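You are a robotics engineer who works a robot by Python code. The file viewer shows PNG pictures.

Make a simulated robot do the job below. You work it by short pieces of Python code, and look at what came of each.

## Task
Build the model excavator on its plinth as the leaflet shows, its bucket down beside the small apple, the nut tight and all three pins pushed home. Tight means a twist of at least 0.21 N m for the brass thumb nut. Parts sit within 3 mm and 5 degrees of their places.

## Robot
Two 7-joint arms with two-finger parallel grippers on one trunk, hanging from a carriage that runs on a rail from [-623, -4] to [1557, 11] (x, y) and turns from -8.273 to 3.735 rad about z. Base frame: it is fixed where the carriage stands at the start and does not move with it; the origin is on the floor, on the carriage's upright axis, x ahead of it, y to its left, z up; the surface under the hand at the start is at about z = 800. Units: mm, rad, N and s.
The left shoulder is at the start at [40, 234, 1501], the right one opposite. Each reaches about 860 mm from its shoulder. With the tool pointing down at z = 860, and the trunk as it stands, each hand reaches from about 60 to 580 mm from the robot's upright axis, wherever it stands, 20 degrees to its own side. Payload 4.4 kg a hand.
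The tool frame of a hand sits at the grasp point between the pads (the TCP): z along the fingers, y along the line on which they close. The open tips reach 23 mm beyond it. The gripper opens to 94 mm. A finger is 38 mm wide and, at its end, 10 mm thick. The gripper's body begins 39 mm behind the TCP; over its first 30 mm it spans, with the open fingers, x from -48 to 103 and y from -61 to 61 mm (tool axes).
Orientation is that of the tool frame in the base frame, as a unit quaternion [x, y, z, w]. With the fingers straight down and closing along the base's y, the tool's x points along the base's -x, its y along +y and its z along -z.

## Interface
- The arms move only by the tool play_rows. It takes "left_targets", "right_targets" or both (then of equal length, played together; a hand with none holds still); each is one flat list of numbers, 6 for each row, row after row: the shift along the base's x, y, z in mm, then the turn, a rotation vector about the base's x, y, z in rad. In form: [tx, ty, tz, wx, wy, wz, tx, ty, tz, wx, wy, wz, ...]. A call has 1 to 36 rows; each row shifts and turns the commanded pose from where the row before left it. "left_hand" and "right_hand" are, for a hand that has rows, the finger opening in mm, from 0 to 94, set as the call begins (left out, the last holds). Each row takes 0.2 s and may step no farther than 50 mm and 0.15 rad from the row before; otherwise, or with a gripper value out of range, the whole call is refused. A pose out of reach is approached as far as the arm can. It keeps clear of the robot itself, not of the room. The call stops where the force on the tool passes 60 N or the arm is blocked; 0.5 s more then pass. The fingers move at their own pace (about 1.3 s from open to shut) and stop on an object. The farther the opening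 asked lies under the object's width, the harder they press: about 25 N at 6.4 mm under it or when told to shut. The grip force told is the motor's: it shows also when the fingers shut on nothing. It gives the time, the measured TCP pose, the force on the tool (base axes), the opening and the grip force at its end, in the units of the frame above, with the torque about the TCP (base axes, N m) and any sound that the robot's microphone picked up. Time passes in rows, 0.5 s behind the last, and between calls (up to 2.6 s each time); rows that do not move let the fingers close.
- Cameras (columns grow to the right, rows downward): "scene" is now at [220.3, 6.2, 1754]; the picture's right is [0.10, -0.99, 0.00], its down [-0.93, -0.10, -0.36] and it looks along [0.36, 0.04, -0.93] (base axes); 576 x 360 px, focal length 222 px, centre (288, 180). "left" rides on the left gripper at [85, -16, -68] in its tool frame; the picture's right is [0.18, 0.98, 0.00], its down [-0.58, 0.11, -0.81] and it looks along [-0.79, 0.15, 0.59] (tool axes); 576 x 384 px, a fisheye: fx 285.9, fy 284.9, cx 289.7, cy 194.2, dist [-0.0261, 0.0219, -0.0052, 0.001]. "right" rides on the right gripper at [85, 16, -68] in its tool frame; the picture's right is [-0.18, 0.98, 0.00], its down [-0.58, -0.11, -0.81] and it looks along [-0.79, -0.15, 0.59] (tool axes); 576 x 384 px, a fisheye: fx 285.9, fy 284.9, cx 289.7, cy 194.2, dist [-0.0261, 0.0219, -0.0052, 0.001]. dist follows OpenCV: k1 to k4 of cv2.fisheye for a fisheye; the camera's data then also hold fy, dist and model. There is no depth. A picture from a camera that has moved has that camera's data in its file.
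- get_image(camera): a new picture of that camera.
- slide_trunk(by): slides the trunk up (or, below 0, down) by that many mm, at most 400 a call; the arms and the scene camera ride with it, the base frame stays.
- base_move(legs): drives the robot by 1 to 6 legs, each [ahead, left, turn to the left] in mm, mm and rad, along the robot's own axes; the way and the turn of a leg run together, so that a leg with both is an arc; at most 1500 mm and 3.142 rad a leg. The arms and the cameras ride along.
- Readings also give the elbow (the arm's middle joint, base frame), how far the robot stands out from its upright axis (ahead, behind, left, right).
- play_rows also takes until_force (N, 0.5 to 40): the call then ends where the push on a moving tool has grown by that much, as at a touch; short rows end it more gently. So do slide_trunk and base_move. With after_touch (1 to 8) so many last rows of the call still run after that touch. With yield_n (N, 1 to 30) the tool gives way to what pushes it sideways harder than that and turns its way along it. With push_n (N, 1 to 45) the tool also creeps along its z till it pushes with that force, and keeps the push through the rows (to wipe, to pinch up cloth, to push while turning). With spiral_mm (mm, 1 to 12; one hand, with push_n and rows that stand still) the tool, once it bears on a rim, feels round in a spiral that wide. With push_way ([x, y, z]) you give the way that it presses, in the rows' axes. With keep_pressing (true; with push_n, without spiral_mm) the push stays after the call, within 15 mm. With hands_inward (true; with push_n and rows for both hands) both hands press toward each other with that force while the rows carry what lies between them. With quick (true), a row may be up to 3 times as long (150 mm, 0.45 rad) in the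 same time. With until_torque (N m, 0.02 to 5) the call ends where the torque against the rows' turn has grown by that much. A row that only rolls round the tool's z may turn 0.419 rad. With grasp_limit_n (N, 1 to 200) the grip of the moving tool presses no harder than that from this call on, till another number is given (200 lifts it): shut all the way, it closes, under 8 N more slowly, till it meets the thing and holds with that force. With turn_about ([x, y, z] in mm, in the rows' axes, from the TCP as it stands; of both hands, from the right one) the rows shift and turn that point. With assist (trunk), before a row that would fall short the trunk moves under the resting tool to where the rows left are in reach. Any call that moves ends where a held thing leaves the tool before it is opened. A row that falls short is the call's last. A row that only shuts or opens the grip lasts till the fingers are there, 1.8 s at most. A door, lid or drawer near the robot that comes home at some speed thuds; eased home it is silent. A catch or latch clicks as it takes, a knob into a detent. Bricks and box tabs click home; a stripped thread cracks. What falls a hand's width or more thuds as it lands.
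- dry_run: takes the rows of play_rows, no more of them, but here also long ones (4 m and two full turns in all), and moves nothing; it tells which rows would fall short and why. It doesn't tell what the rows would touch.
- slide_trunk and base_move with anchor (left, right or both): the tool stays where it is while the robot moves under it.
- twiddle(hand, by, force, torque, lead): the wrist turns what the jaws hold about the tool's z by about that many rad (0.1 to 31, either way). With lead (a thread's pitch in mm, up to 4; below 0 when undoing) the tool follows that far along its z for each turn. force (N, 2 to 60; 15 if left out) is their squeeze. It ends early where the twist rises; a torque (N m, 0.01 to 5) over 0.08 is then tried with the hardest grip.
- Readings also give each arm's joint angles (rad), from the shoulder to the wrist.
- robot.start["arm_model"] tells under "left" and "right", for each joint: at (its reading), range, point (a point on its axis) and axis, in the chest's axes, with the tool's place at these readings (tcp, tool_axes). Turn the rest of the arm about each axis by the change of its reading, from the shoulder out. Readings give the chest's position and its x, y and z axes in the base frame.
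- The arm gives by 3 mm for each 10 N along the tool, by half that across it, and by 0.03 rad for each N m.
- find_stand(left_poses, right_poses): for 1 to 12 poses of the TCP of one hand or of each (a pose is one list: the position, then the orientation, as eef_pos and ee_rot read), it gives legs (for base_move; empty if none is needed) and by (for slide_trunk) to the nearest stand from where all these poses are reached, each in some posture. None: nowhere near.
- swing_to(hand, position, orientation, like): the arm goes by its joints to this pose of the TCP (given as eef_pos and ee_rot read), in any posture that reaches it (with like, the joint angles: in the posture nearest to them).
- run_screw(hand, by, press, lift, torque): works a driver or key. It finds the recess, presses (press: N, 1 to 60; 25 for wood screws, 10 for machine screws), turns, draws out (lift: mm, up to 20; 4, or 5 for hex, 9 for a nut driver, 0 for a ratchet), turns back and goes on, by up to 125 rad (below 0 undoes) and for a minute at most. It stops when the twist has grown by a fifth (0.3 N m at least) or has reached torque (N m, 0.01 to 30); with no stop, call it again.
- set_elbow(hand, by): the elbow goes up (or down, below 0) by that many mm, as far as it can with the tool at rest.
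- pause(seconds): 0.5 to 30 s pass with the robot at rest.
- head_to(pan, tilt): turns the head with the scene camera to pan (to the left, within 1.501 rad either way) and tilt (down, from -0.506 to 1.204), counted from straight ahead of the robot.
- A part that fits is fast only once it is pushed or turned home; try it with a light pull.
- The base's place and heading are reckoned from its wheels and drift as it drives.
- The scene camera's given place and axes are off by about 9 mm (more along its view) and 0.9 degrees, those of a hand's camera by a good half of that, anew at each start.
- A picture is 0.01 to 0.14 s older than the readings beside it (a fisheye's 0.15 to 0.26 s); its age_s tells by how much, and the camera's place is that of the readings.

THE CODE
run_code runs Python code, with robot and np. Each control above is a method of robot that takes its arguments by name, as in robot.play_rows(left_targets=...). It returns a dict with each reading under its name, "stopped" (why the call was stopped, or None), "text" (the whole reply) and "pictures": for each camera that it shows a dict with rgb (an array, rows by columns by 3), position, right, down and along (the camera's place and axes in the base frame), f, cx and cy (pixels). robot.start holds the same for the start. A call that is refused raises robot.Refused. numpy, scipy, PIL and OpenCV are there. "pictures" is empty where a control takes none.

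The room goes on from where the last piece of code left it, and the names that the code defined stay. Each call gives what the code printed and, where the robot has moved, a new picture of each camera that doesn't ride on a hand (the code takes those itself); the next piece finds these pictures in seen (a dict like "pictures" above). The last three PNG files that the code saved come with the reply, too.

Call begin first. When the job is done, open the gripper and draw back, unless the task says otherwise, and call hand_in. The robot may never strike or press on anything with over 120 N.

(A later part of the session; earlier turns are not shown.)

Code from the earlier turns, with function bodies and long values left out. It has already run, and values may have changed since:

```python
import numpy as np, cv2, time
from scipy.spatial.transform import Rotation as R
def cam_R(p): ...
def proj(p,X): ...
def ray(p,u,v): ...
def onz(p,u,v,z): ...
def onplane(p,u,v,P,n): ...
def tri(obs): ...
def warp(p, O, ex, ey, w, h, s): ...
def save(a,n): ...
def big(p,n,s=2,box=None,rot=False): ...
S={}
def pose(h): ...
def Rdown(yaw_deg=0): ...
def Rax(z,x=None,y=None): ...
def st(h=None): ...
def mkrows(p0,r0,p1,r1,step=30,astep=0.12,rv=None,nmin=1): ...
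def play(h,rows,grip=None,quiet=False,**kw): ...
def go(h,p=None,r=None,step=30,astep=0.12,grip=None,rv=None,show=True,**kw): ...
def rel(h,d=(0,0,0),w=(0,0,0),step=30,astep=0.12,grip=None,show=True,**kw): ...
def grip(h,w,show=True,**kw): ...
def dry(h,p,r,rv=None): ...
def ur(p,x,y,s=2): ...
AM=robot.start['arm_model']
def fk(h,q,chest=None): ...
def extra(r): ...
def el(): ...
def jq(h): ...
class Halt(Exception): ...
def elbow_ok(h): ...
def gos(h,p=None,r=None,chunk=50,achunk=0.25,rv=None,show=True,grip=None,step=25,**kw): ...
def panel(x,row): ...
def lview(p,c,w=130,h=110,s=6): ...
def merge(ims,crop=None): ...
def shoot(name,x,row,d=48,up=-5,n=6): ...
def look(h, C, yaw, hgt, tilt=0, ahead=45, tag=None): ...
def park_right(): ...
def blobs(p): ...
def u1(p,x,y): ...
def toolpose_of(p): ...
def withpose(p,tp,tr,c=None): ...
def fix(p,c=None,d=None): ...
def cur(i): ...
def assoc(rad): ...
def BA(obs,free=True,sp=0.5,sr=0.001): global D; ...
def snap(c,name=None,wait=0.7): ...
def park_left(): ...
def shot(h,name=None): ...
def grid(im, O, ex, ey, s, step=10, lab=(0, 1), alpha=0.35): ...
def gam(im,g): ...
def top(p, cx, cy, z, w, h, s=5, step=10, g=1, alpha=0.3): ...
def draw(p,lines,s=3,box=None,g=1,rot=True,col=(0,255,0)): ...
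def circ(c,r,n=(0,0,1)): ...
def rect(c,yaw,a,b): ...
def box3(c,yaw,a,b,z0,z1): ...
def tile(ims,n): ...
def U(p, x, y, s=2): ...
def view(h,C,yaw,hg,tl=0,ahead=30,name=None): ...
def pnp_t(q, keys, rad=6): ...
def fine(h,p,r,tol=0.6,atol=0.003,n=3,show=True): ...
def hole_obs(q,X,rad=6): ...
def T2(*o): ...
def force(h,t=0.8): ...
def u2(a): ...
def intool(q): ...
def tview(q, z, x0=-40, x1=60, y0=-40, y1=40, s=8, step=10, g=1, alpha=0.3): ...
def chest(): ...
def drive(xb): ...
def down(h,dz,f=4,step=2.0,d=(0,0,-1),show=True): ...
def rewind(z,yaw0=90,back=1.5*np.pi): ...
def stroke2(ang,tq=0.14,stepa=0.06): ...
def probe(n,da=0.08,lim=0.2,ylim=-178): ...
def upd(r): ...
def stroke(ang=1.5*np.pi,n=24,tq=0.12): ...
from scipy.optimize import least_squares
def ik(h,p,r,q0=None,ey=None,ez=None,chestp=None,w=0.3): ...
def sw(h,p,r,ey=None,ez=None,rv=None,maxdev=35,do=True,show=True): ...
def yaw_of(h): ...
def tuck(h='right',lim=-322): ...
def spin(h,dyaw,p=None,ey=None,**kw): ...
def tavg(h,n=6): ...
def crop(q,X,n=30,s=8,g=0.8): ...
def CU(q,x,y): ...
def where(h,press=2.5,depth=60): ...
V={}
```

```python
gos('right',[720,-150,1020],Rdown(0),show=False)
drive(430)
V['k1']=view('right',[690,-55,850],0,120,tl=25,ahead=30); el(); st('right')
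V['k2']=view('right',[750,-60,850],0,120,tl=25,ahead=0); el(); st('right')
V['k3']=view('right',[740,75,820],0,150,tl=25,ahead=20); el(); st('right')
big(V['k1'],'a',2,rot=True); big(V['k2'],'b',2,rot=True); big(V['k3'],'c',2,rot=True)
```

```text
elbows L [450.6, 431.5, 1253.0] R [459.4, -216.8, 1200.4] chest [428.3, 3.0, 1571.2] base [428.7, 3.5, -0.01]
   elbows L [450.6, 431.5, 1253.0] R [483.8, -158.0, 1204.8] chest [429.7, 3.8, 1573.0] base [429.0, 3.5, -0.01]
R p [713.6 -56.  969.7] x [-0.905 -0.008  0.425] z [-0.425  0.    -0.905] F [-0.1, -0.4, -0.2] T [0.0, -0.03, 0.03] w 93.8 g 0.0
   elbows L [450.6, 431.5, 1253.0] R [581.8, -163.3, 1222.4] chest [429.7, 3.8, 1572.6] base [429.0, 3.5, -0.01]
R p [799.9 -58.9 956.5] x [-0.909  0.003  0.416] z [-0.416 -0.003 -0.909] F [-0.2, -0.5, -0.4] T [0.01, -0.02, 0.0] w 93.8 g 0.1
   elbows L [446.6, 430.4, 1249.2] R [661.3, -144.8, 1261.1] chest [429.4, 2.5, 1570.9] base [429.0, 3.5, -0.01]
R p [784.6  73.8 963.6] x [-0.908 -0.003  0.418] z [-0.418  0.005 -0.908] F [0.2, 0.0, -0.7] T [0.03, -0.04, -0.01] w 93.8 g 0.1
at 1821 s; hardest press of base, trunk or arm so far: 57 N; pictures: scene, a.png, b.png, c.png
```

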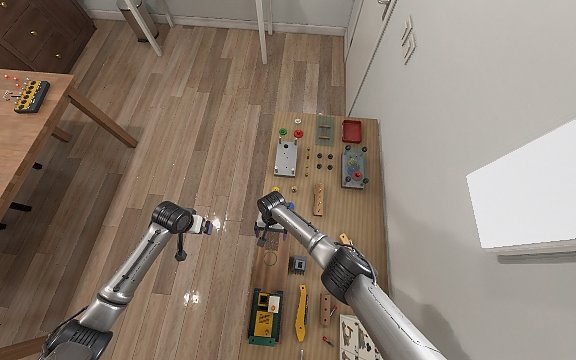

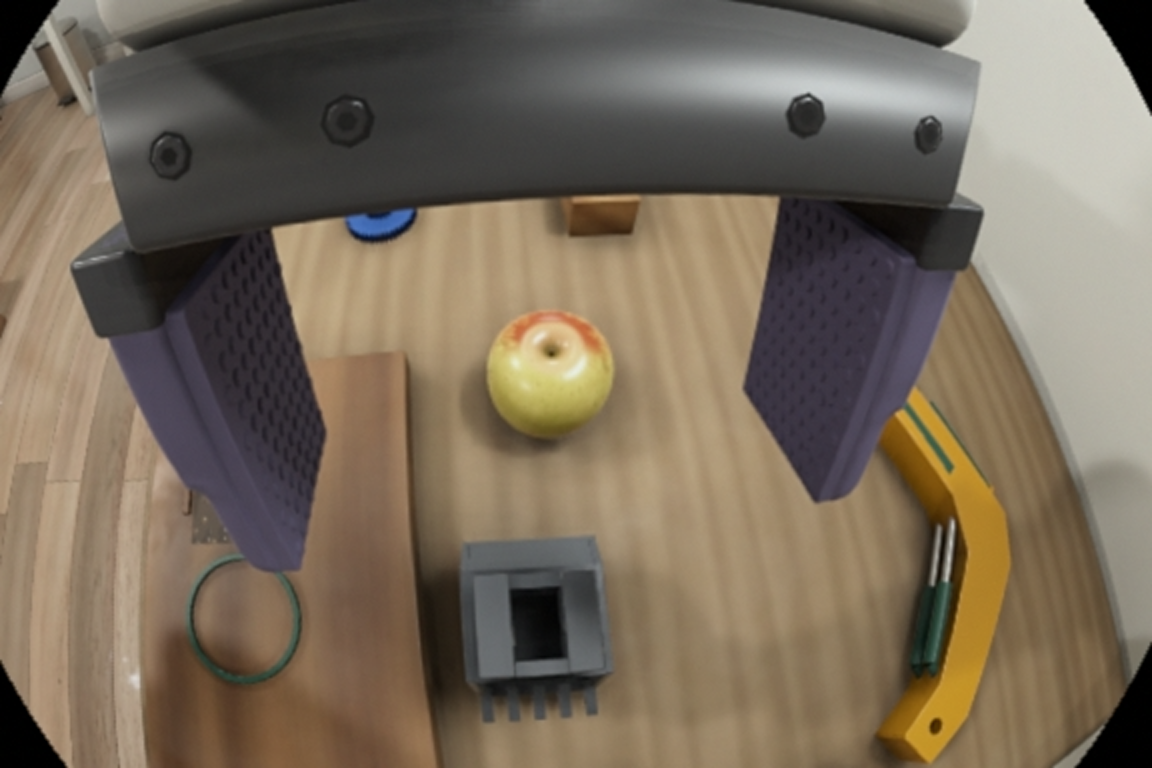

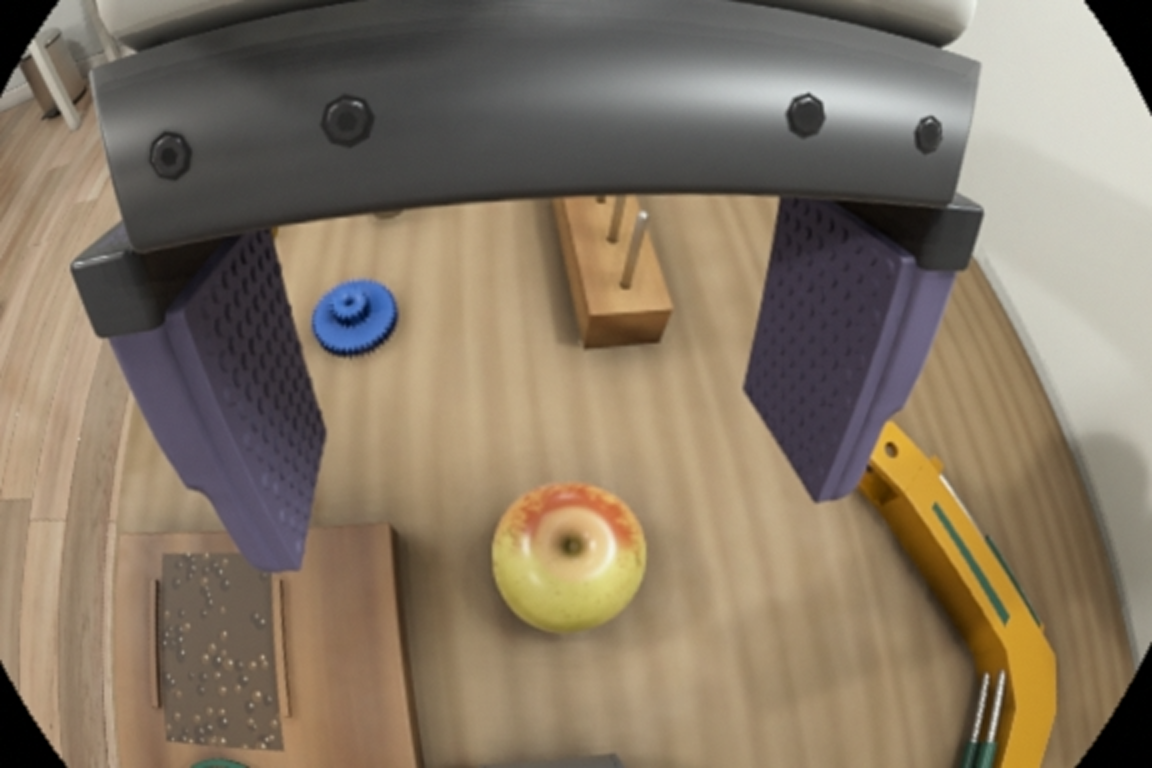

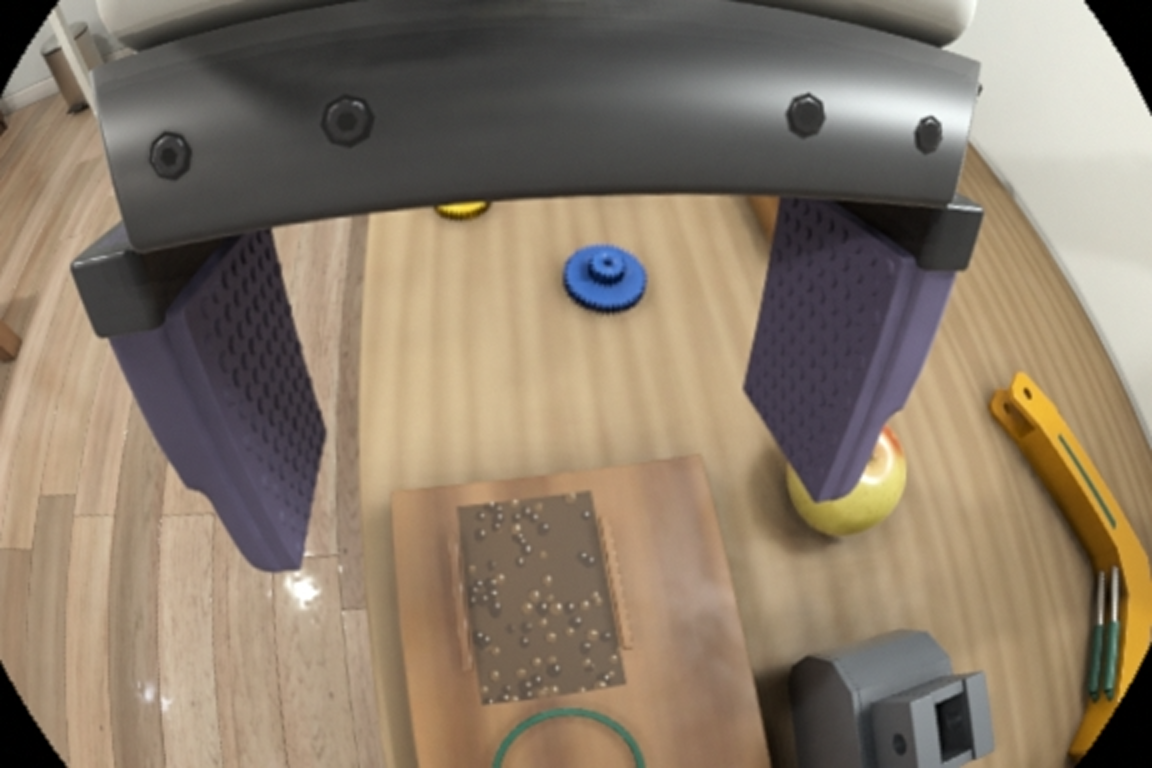

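```python
V['k4']=view('right',[700,75,820],0,130,tl=25,ahead=30); el(); st('right')
gos('right',[700,75,1030],show=False)
V['k5']=view('right',[560,75,900],0,130,tl=25,ahead=-10); el(); st('right')
big(V['k4'],'a',2,rot=True); big(V['k5'],'b',2,rot=True)
save(tile([top(V['k3'],760,70,820.5,130,90,s=8),top(V['k4'],740,70,820.5,130,90,s=8)],1),'c')
```

```text
elbows L [446.6, 430.4, 1249.2] R [626.9, -164.4, 1240.6] chest [429.4, 2.5, 1570.9] base [429.0, 3.5, -0.01]
R p [728.6  75.2 949.8] x [-0.905  0.     0.425] z [-0.425 -0.002 -0.905] F [0.2, -0.2, 0.5] T [0.01, -0.04, 0.01] w 93.8 g 0.1
   elbows L [446.6, 430.4, 1249.2] R [566.7, -223.9, 1206.2] chest [429.4, 2.5, 1570.7] base [429.0, 3.5, -0.01]
R p [ 623.    74.6 1014.1] x [-0.905 -0.     0.425] z [-0.425  0.002 -0.905] F [-0.9, 0.3, -0.5] T [0.03, 0.0, -0.03] w 93.8 g 0.0
at 1828 s; hardest press of base, trunk or arm so far: 57 N; pictures: scene, a.png, b.png, c.png
```

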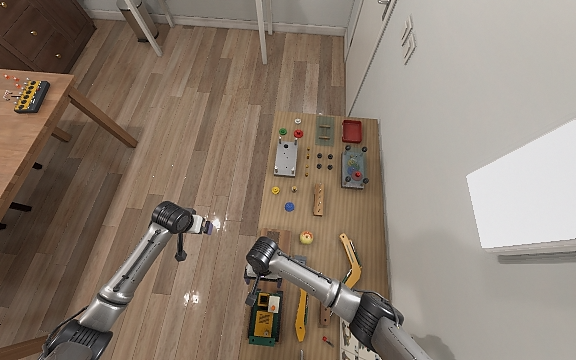

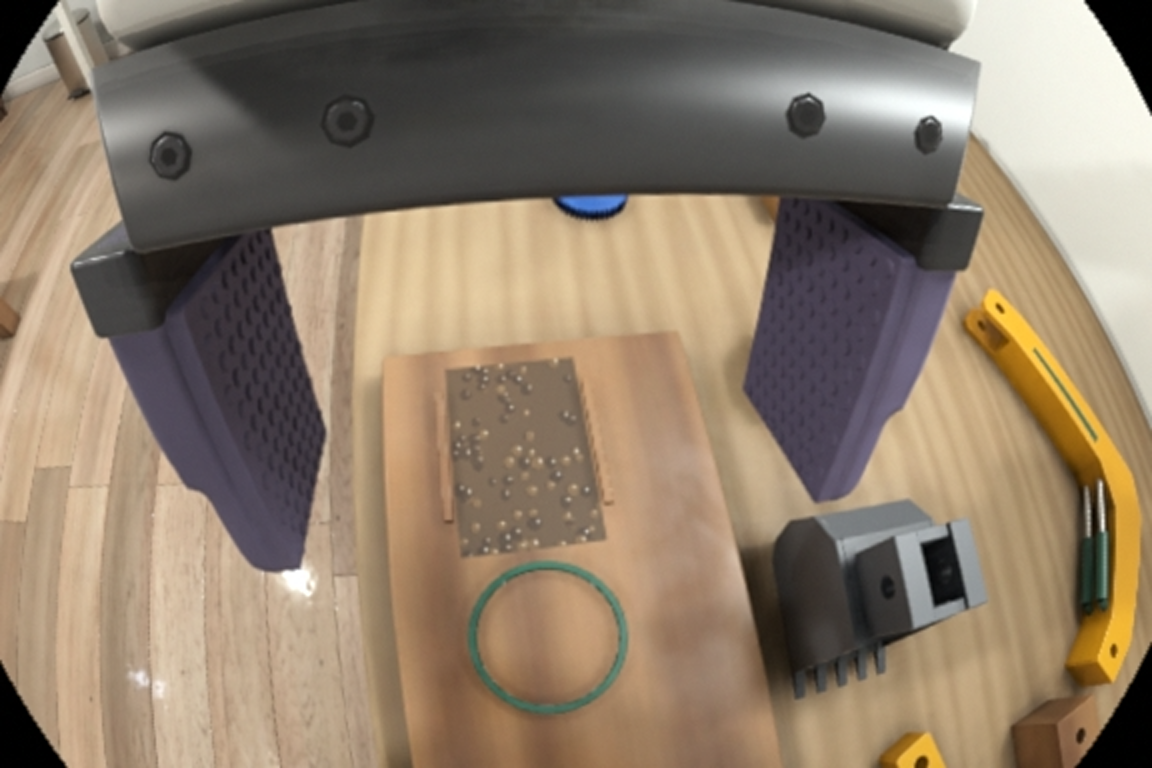

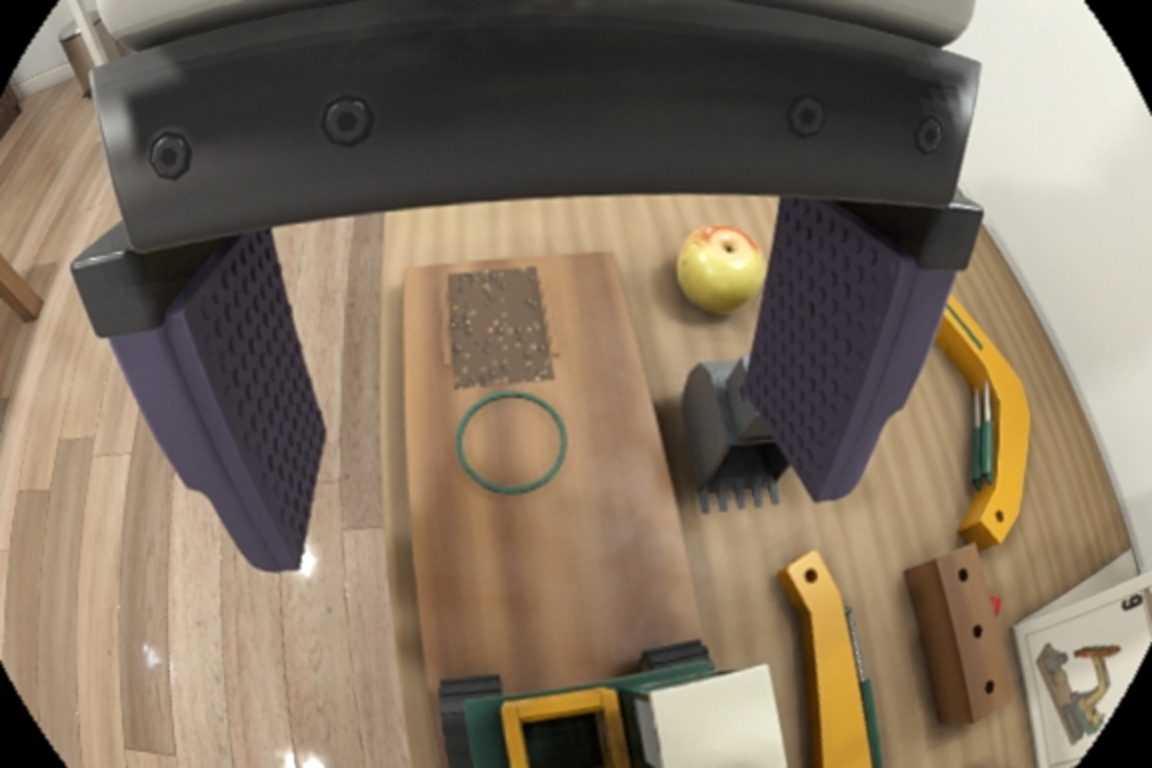

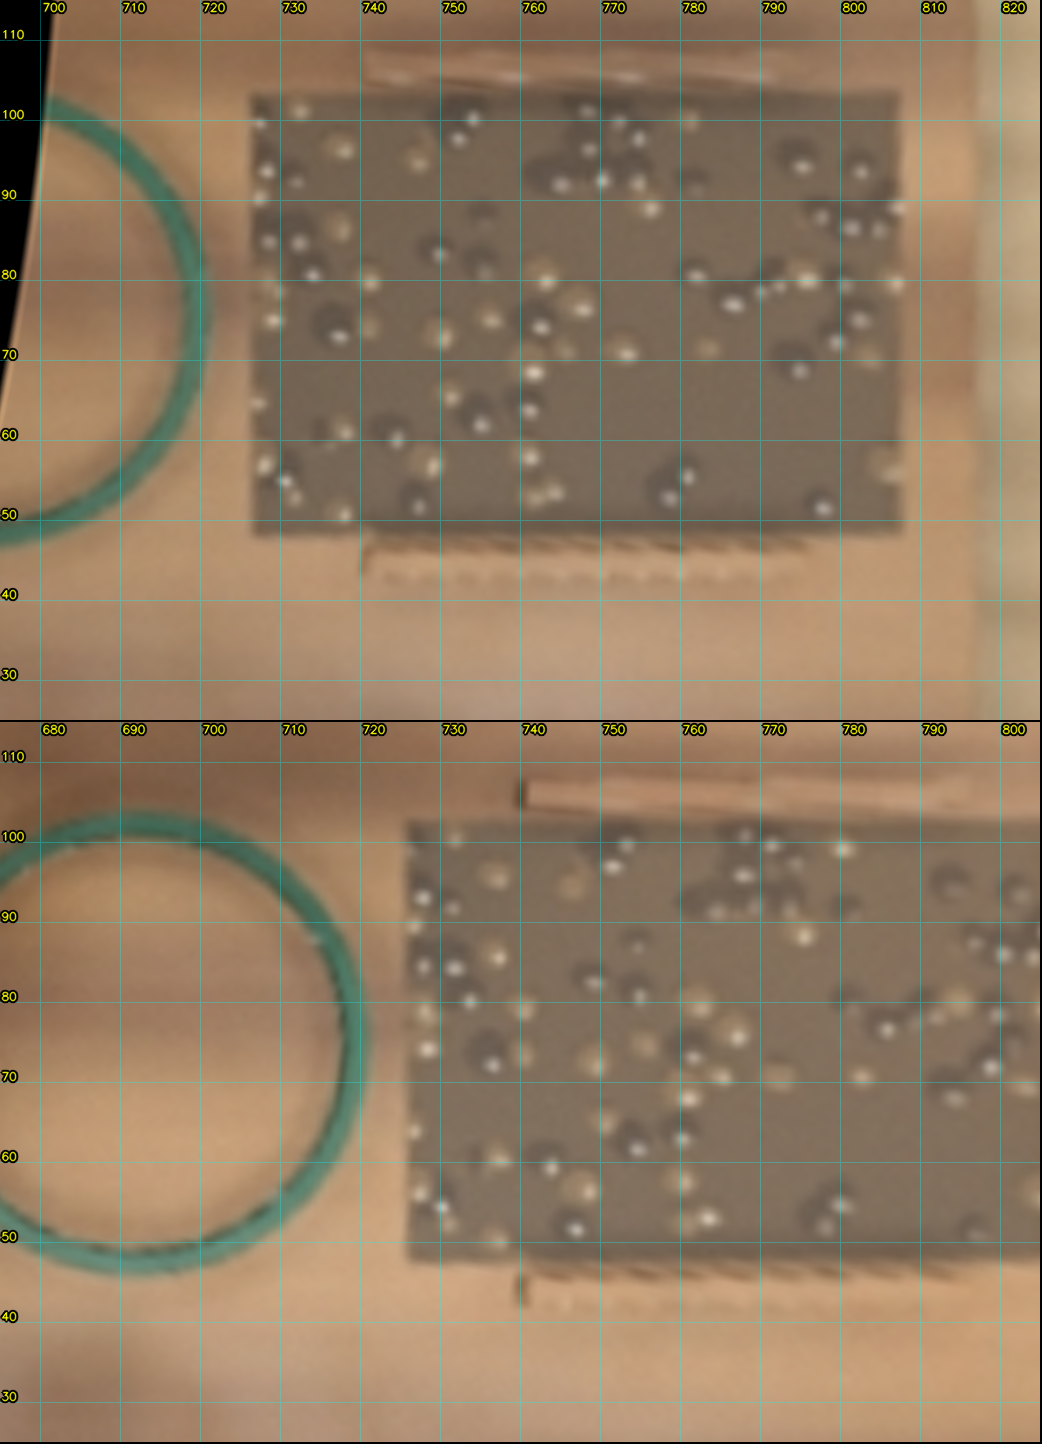

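```python
print('hole L side',T2(U(V['k3'],899,744),U(V['k4'],887,587)))
print('hole R side',T2(U(V['b1'],131,655),U(V['b2'],122,623),U(V['b4'],58,318)))
print('top corner rear-left',T2(U(V['k1'],479,678),U(V['k4'],915,629)),'front-left',T2(U(V['k1'],474,575),U(V['k4'],894,538),U(V['k3'],904,690)))
print('top corner rear-right',T2(U(V['k1'],603,672),U(V['k4'],987,601),U(V['b2'],108,660)),'front-right',T2(U(V['k1'],595,570),U(V['k4'],969,520),U(V['k3'],983,672),U(V['b2'],110,581)))
print('apple stem',T2(U(V['k1'],552,352),U(V['k2'],571,545),U(V['k5'],729,247),U(V['b5'],147,466)))
def sphere_fit(obs):
    # obs: (q, [pixel pts in 2x rotated])
    def f(x):
        out=[]
        for q,pts in obs:
            o=np.array(q['position'])
            for a,b in pts:
                _,u,v=U(q,a,b); d=ray(q,u,v); out.append(np.linalg.norm(np.cross(x[:3]-o,d))-x[3])
        return out
    s=least_squares(f,[780,-60,825,27]); return s.x.round(1),np.abs(s.fun).max().round(1)
print(sphere_fit([(V['k1'],[(487,372),(613,372),(551,310),(548,438)]),(V['k2'],[(492,552),(647,552),(570,482),(568,633)]),(V['k5'],[(677,268),(720,224),(720,313)]),(V['b5'],[(104,500),(178,575)])]))
save(tile([top(V['k1'],685,-58,z,90,80,s=7) for z in (800,845,872,880)],2),'a')
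```

```text
hole L side [680.8  -32.1  871.2    0.22]
hole R side [679.3  -68.2  871.7    0.56]
top corner rear-left [664.8  -31.9  881.2    0.14] front-left [697.8  -34.9  876.7    2.73]
top corner rear-right [662.9  -67.7  880.6    0.87] front-right [693.8  -69.3  881.2    1.18]
apple stem [795.4  -72.1  842.8    1.47]
(array([795.2, -72.9, 821.8,  29.5]), np.float64(0.9))
at 1828 s; hardest press of base, trunk or arm so far: 57 N; pictures: a.png
```

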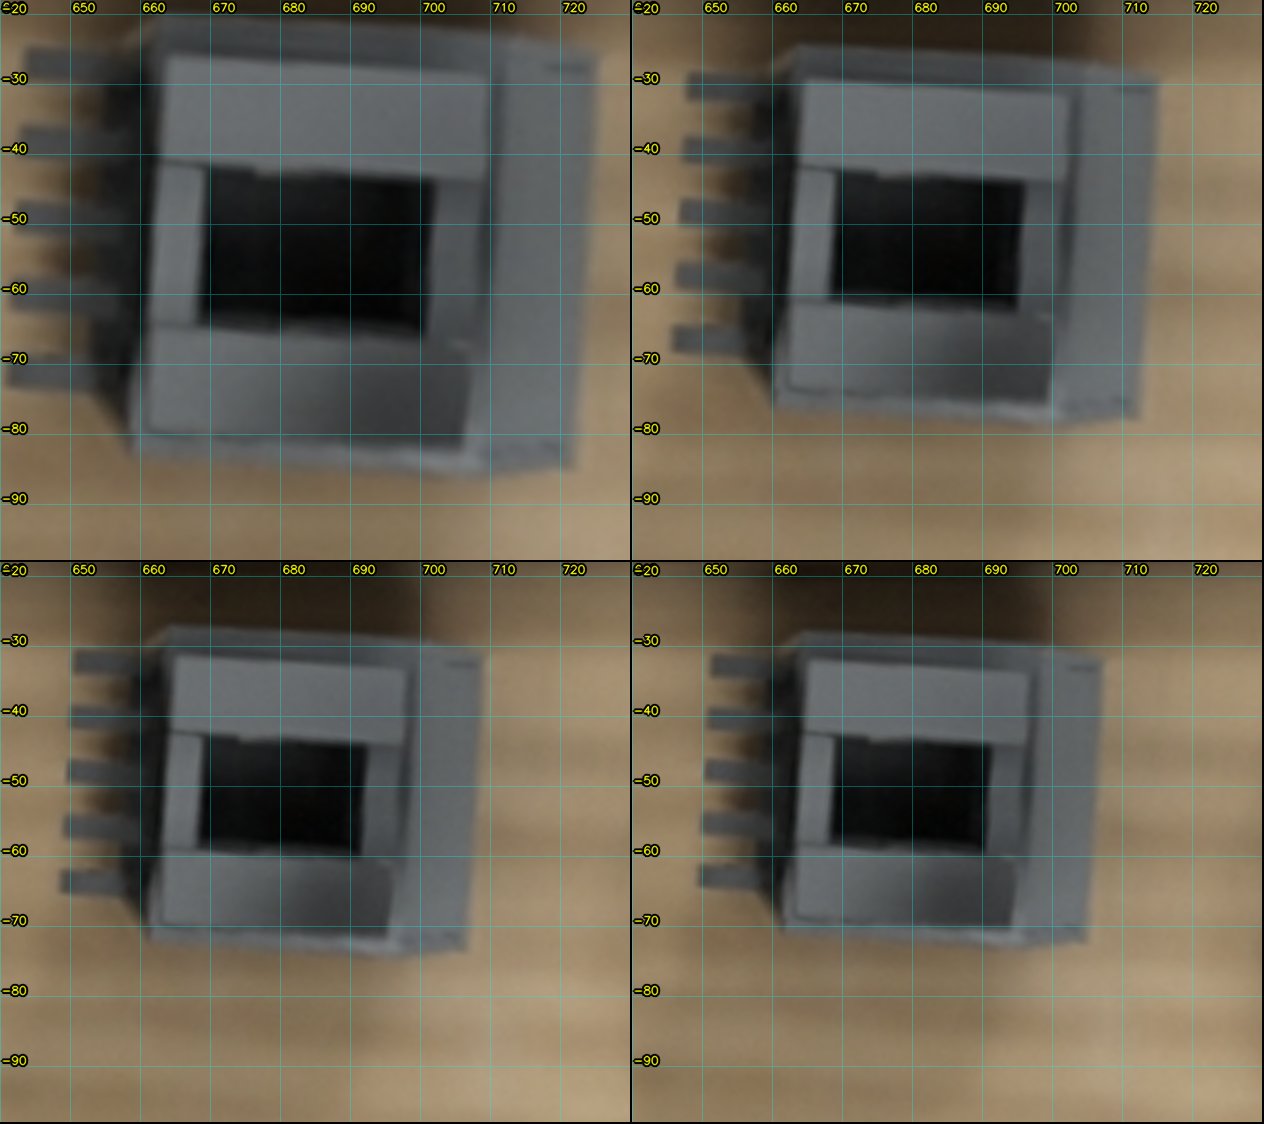

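```python
gos('right',[680,-100,1040],Rdown(0),show=False)
drive(270)
V['s1']=view('right',[560,-80,815],0,130,tl=25,ahead=20); el(); st('right')
V['s2']=view('right',[490,-120,815],0,140,tl=25,ahead=20); el(); st('right')
V['s3']=view('right',[410,-110,815],0,140,tl=25,ahead=20); el(); st('right')
big(V['s1'],'a',2,rot=True); big(V['s2'],'b',2,rot=True); big(V['s3'],'c',2,rot=True)
```

```text
Traceback (most recent call last):
  File "code150", line 1, in <module>
    gos('right',[680,-100,1040],Rdown(0),show=False)
    ~~~^^^^^^^^^^^^^^^^^^^^^^^^^^^^^^^^^^^^^^^^^^^^^
Halt: sw plan
at 1830 s; hardest press of base, trunk or arm so far: 57 N; pictures: scene
```

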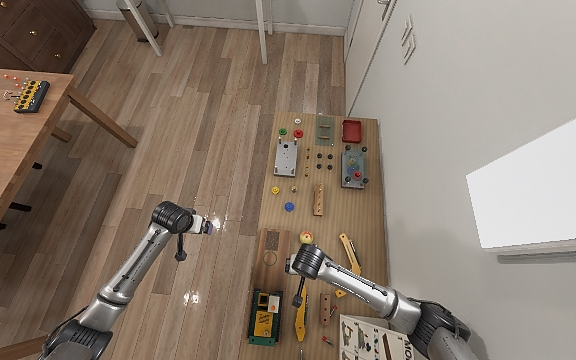

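```python
st('right'); el(); jq('right')
try: sw('right',None,None,ey=-220,do=False)
except Halt as e: print(e)
```

```text
R p [ 665.5  -55.  1032.7] x [-0.994  0.002  0.106] z [-0.106 -0.002 -0.994] F [0.3, 0.9, 0.8] T [-0.01, -0.03, 0.01] w 93.8 g 0.0
   elbows L [446.6, 430.4, 1249.2] R [559.0, -355.1, 1230.2] chest [429.5, 2.6, 1570.8] base [429.0, 3.5, -0.01]
   q right [0.232, 0.412, -1.22, 1.859, 0.456, -1.59, 1.213]
  sw q [-0.25  0.02 -0.55  1.87 -0.06 -1.74  0.53] elbow [ 401. -221. 1201.] err 0.0 0.0 dev 39.0 sink 0.0 min ey -356.0
sw plan
at 1830 s; hardest press of base, trunk or arm so far: 57 N; pictures: none, as the robot has not moved
```

```python
sw('right',None,None,ey=-305); sw('right',None,None,ey=-220)
def tuck(h='right',lim=-305):
    if h=='right' and pose(h)[0][2]>950:
        for i in range(3):
            if S[h+'_elbow'][1]<lim or (i>0 and S[h+'_elbow'][1]<-260):
                sw(h,None,None,ey=S[h+'_elbow'][1]+45,show=False,maxdev=22)
gos('right',[680,-100,1040],Rdown(0),show=False)
drive(270)
V['s1']=view('right',[560,-80,815],0,130,tl=25,ahead=20); el(); st('right')
V['s2']=view('right',[490,-120,815],0,140,tl=25,ahead=20); el(); st('right')
V['s3']=view('right',[420,-110,815],0,140,tl=25,ahead=20); el(); st('right')
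big(V['s1'],'a',2,rot=True); big(V['s2'],'b',2,rot=True); big(V['s3'],'c',2,rot=True)
```

```text
sw q [-0.04  0.26 -0.87  1.87  0.22 -1.71  0.9 ] elbow [ 474. -306. 1202.] err 0.0 0.0 dev 9.0 sink 0.0 min ey -356.0
R p [ 665.2  -55.  1032.7] x [-0.994  0.002  0.106] z [-0.106 -0.002 -0.994] F [0.5, -1.0, 0.8] T [-0.01, 0.01, -0.04] w 93.8 g 0.0
   elbows L [446.6, 430.4, 1249.2] R [469.6, -307.1, 1203.4] chest [429.5, 2.4, 1570.9] base [429.0, 3.5, -0.01]
  sw q [-0.25  0.01 -0.55  1.87 -0.07 -1.74  0.53] elbow [ 401. -221. 1201.] err 0.0 0.0 dev 10.0 sink 0.0 min ey -305.0
R p [ 665.1  -54.6 1033.2] x [-0.995 -0.     0.104] z [-0.104  0.002 -0.995] F [-0.2, 0.0, 0.0] T [-0.04, 0.02, -0.02] w 93.8 g 0.0
   elbows L [445.4, 432.3, 1252.8] R [398.5, -220.4, 1204.6] chest [429.4, 2.4, 1571.3] base [429.0, 3.5, -0.01]
   elbows L [288.0, 431.3, 1252.2] R [234.1, -254.1, 1206.6] chest [270.6, 2.7, 1573.7] base [270.0, 4.9, -0.008]
   elbows L [288.0, 431.3, 1252.2] R [386.5, -197.7, 1208.0] chest [269.9, 2.7, 1571.3] base [272.0, 5.3, -0.007]
R p [597.1 -81.6 940.8] x [-0.907  0.003  0.422] z [-0.422  0.003 -0.907] F [-0.5, -0.2, 0.0] T [0.01, -0.01, 0.01] w 93.8 g 0.1
   elbows L [288.0, 431.3, 1252.2] R [310.7, -235.5, 1195.4] chest [269.9, 2.7, 1571.3] base [272.0, 5.3, -0.007]
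R p [ 530.8 -120.3  951.1] x [-0.907  0.003  0.422] z [-0.422  0.003 -0.907] F [0.6, -1.3, -0.4] T [-0.01, 0.04, -0.03] w 93.8 g 0.1
   elbows L [288.0, 431.3, 1252.2] R [246.6, -238.5, 1201.8] chest [269.9, 2.7, 1571.3] base [272.0, 5.3, -0.007]
R p [ 461.5 -109.8  951.5] x [-0.908  0.     0.42 ] z [-0.42   0.    -0.908] F [-0.5, 0.2, 0.4] T [0.02, 0.04, 0.0] w 93.8 g 0.0
at 1843 s; hardest press of base, trunk or arm so far: 57 N; pictures: scene, a.png, b.png, c.png
```

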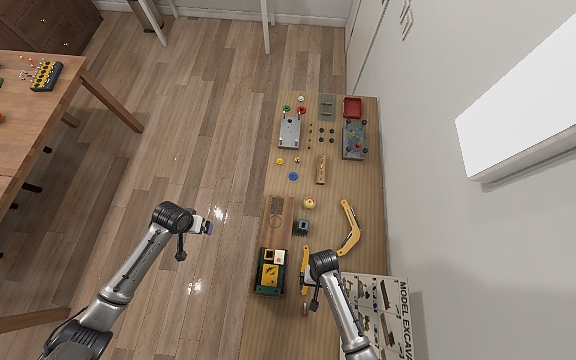

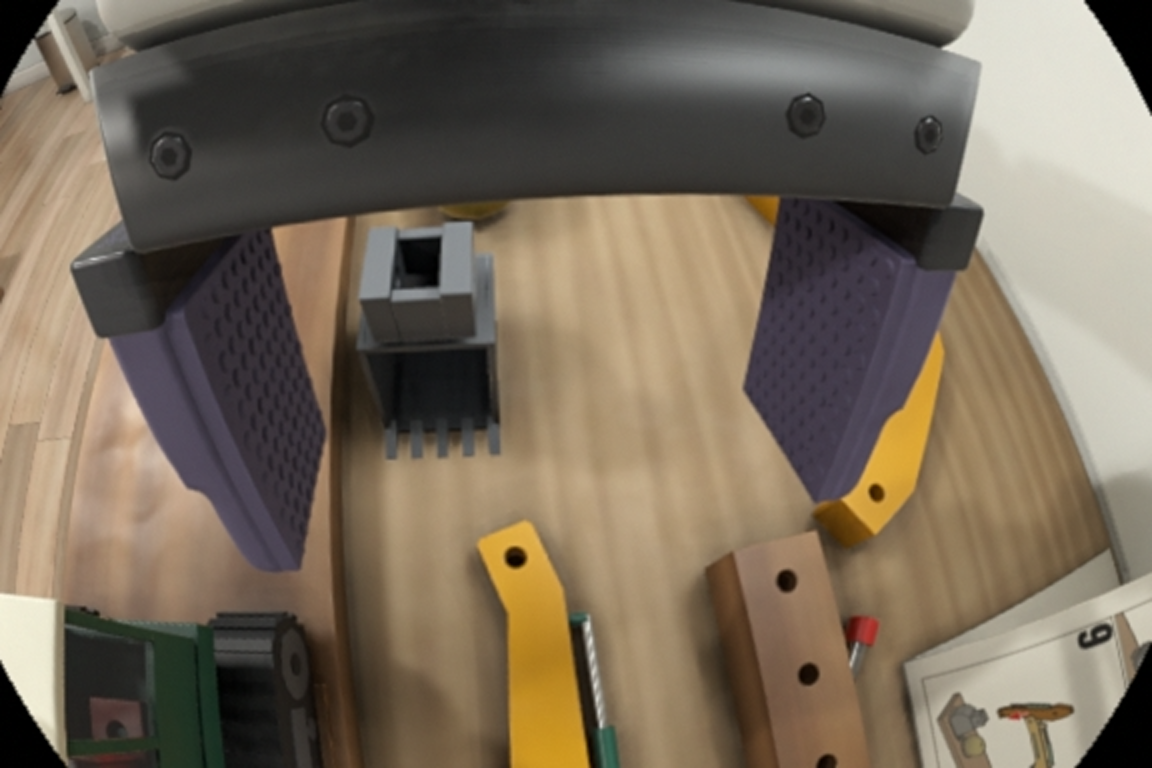

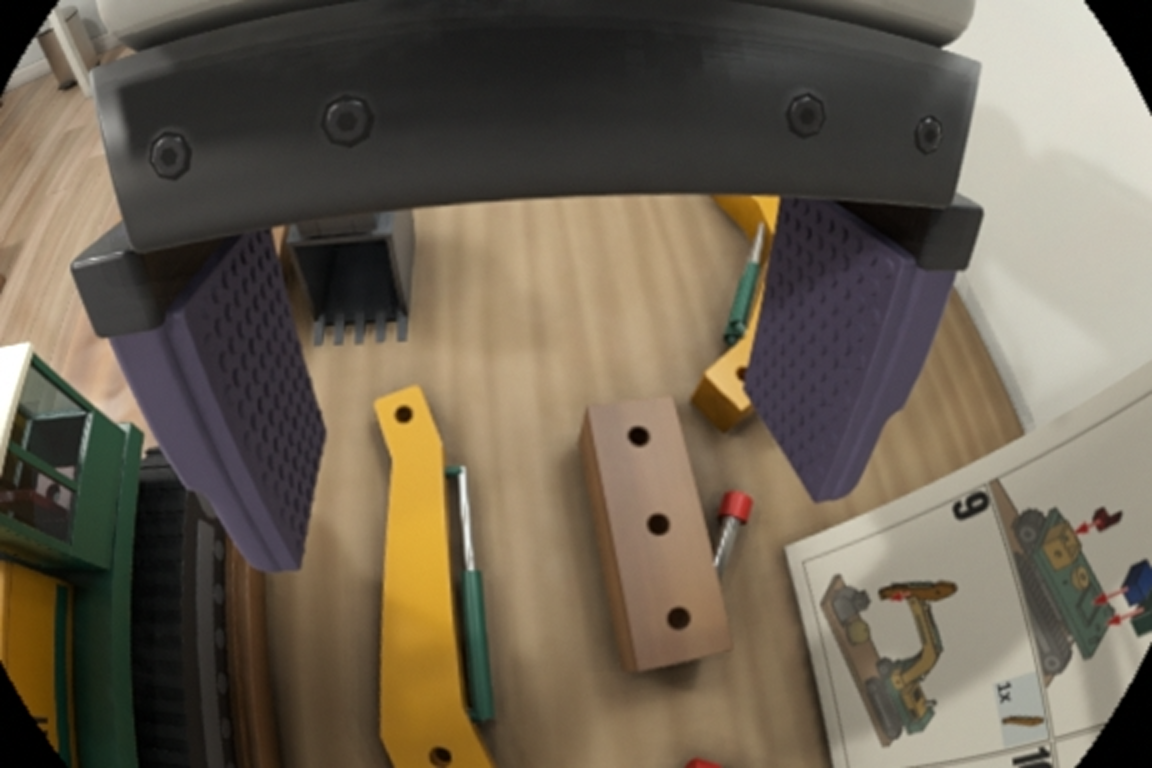

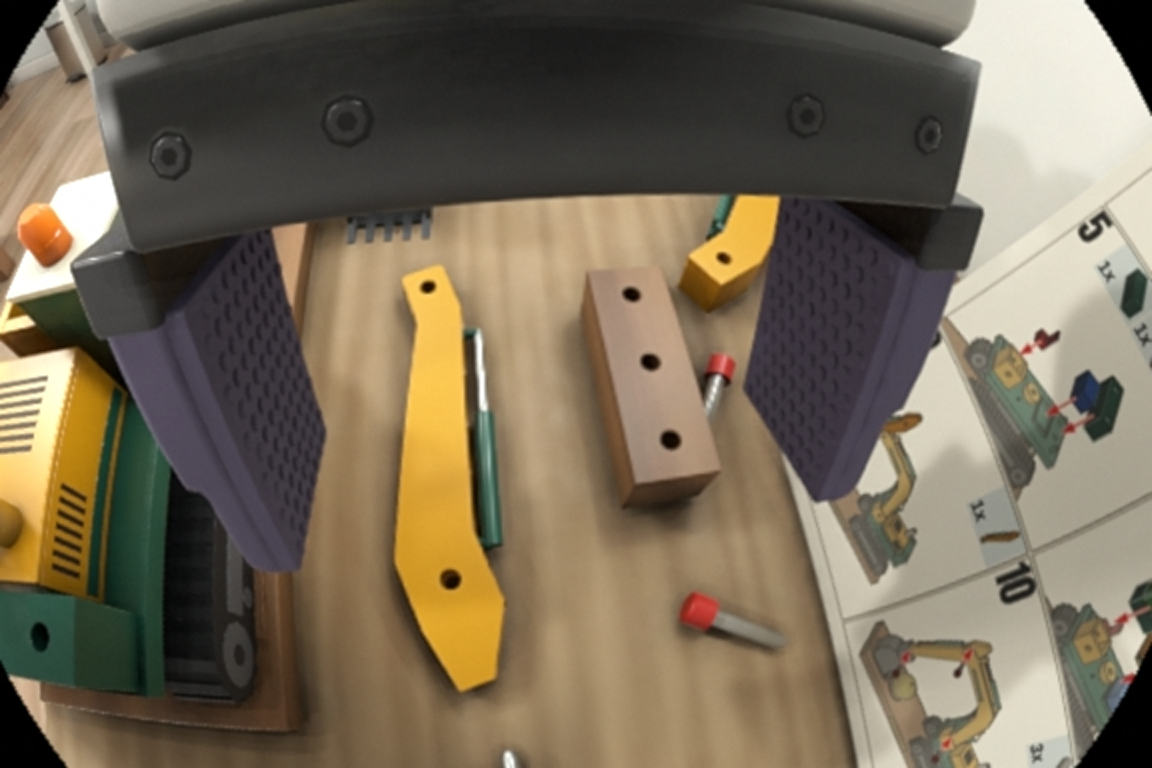

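```python
print('narrow',T2(U(V['s1'],515,557),U(V['s2'],403,414),U(V['s3'],428,287)))
print('wide',T2(U(V['s2'],440,756),U(V['s3'],451,579)))
print('block',T2(U(V['s1'],787,581),U(V['s2'],639,436),U(V['s3'],631,294)),T2(U(V['s1'],809,674),U(V['s2'],658,524),U(V['s3'],650,362)),T2(U(V['s2'],679,618),U(V['s3'],670,440)))
save(top(V['s1'],570,-75,815.5,80,60,s=12,step=5),'a')
save(top(V['s3'],490,-78,815.5,180,60,s=7,step=10),'b')
save(tile([top(V['s3'],450,-190,805,70,70,s=8,step=10),top(V['s2'],530,-200,805,70,70,s=8,step=10)],2),'c')
```

```text
narrow [593.   -73.3  814.9    0.55]
wide [452.8  -75.2  814.1    0.53]
block [ 563.4 -165.6  834.8    0.4] [ 527.8  -165.9   834.5     0.42] [ 492.5  -166.7   833.      0.02]
at 1843 s; hardest press of base, trunk or arm so far: 57 N; pictures: a.png, b.png, c.png
```

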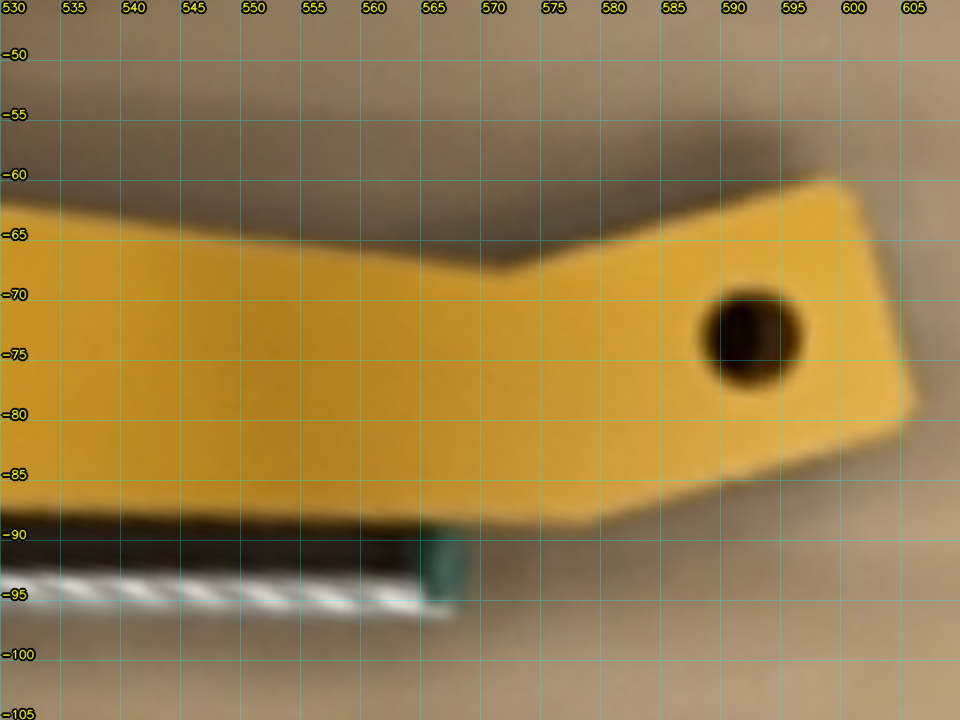

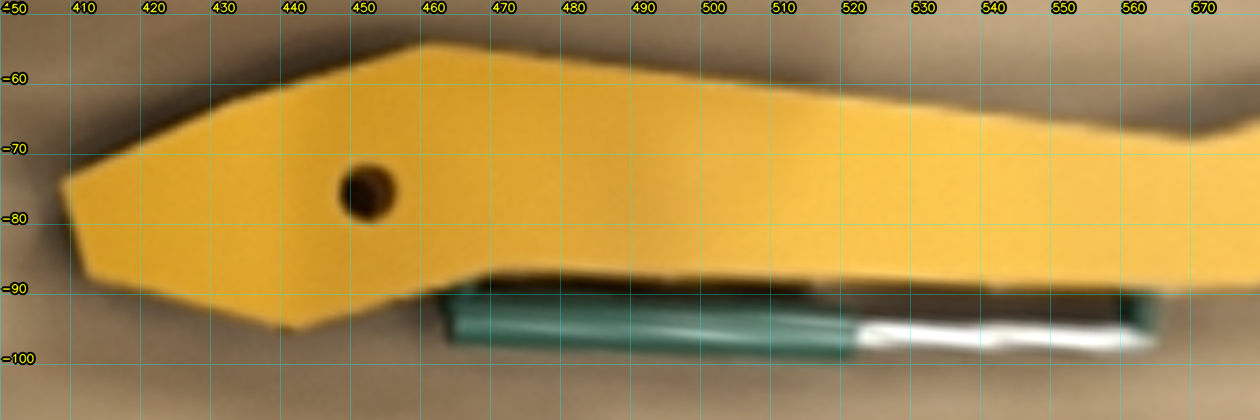

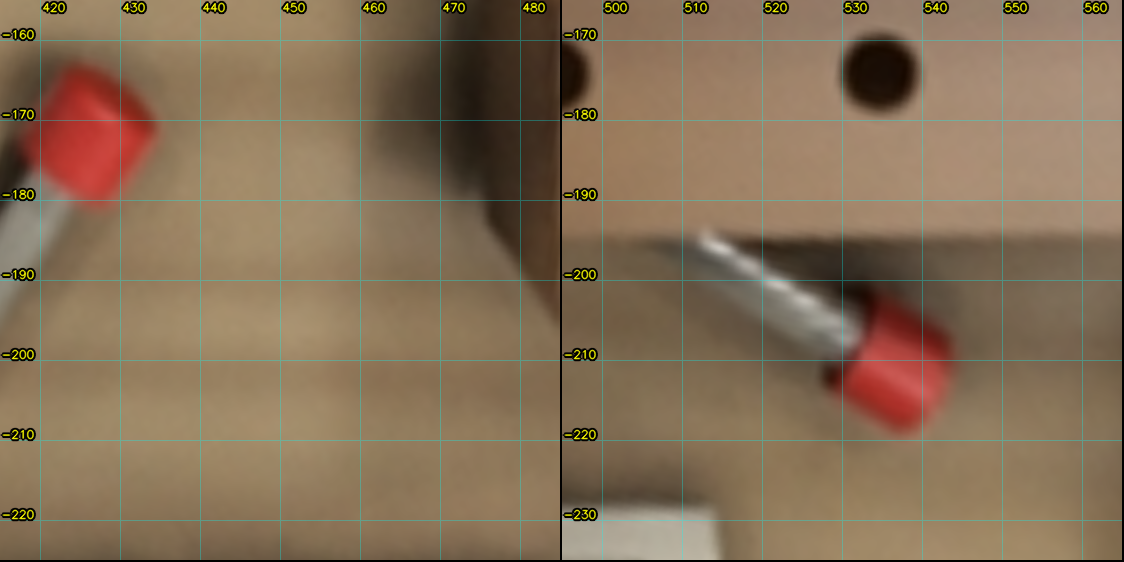

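```python
print(np.array(AM['left']['range']).round(2)); jq('left')
pts,ax,t,M=fk('left',np.array(S['left_joint angles'])); print(pts.round(0),t.round(0)); print(np.linalg.norm(pts[3]-pts[1]),np.linalg.norm(pts[5]-pts[3]))
def ikm(h,p,r,bx,cz=1572,n=24,seed=0):
    rg=np.array(AM[h]['range']); rng=np.random.default_rng(seed); out=[]
    ch=(np.array([bx,2.5,cz]),np.array(S['chest axes']).T)
    for i in range(n):
        q0=np.array(S[h+'_joint angles']) if i==0 else rg[:,0]+(rg[:,1]-rg[:,0])*rng.uniform(0.15,0.85,7)
        q,e,ep,er=ik(h,np.array(p,float),r,q0,chestp=ch)
        q,e,ep,er=ik(h,np.array(p,float),r,q,chestp=ch)
        if ep<1 and er<0.01: out.append((np.minimum(q-rg[:,0],rg[:,1]-q).min(),q,e))
    out.sort(key=lambda o:-o[0]); return out
Rx=R.from_euler('x',-90,degrees=True)
for name,p,r in [('boom camback',[650,75,1005],Rx*Rdown(-10)),('boom camfront',[650,75,1005],Rx*Rdown(170)),('cam up',[745,75,960],Rx*Rdown(90)),('pin foot camup',[544,115,897],Rx*Rdown(90))]:
    for bx in (250,400):
        o=ikm('left',p,r,bx,n=12)
        print(name,bx,len(o),[(round(a,2),q.round(2).tolist(),e.round(0).tolist()) for a,q,e in o[:1]])
```

```text
[[-1.15  2.97]
 [-0.4   2.57]
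 [-2.57  2.57]
 [ 0.03  2.51]
 [-2.86  2.86]
 [-2.01  2.01]
 [-3.    3.  ]]
   q left [-0.168, 0.564, -0.227, 1.855, 0.492, -1.536, 0.356]
[[ 311.  164. 1571.]
 [ 311.  237. 1571.]
 [ 295.  297. 1478.]
 [ 288.  431. 1250.]
 [ 391.  410. 1219.]
 [ 599.  336. 1211.]
 [ 599.  336. 1156.]] [ 599.  337. 1049.]
375.82558115569196 326.956800925768
boom camback 250 8 [(np.float64(0.58), [0.24, 0.18, -0.48, 0.78, -1.09, 1.37, 2.33], [408.0, 288.0, 1218.0])]
boom camback 400 9 [(np.float64(0.7), [-0.15, 0.3, -0.49, 1.25, 2.04, -1.23, -0.8], [414.0, 334.0, 1210.0])]
boom camfront 250 9 [(np.float64(0.72), [0.39, 0.32, -1.05, 0.78, -0.53, 1.2, -0.97], [443.0, 329.0, 1241.0])]
boom camfront 400 8 [(np.float64(0.93), [0.09, 0.52, -1.07, 1.25, -0.52, 0.96, -1.08], [487.0, 400.0, 1237.0])]
cam up 250 0 []
cam up 400 10 [(np.float64(0.59), [0.22, 0.19, -0.66, 0.65, -0.92, 1.35, -2.41], [547.0, 289.0, 1215.0])]
pin foot camup 250 0 []
pin foot camup 400 9 [(np.float64(0.35), [-0.15, 0.09, -0.08, 0.64, -1.45, 1.59, -2.65], [417.0, 267.0, 1198.0])]
at 1843 s; hardest press of base, trunk or arm so far: 57 N; pictures: none, as the robot has not moved
```

```python
gos('right',[520,-100,1020],Rdown(0),show=False)
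drive(440)
gos('right',[679.6,-51,960],Rdown(-2.7),grip=60,show=False)
gos('right',[679.6,-51,915],Rdown(-2.7),show=False)
q=fine('right',[679.6,-51,915],Rdown(-2.7)); el()
V['k6']=q
big(q,'a',2,rot=True)
save(tview(q,q['tp'][2]-881,-30,40,-35,35,s=12,step=5,g=0.7),'b')
```

```text
elbows L [459.0, 430.7, 1249.4] R [401.6, -249.2, 1204.2] chest [440.8, 4.0, 1571.6] base [436.7, 2.6, -0.006]
  fine 3 off [-0.9 -1.   0.5] [-2.4 -1.6  4.9] F [0.8, -0.3, 0.3]
   elbows L [458.1, 430.3, 1254.9] R [420.7, -210.0, 1204.0] chest [442.0, 4.3, 1572.7] base [439.7, 3.9, -0.001]
at 1854 s; hardest press of base, trunk or arm so far: 57 N; pictures: scene, a.png, b.png
```

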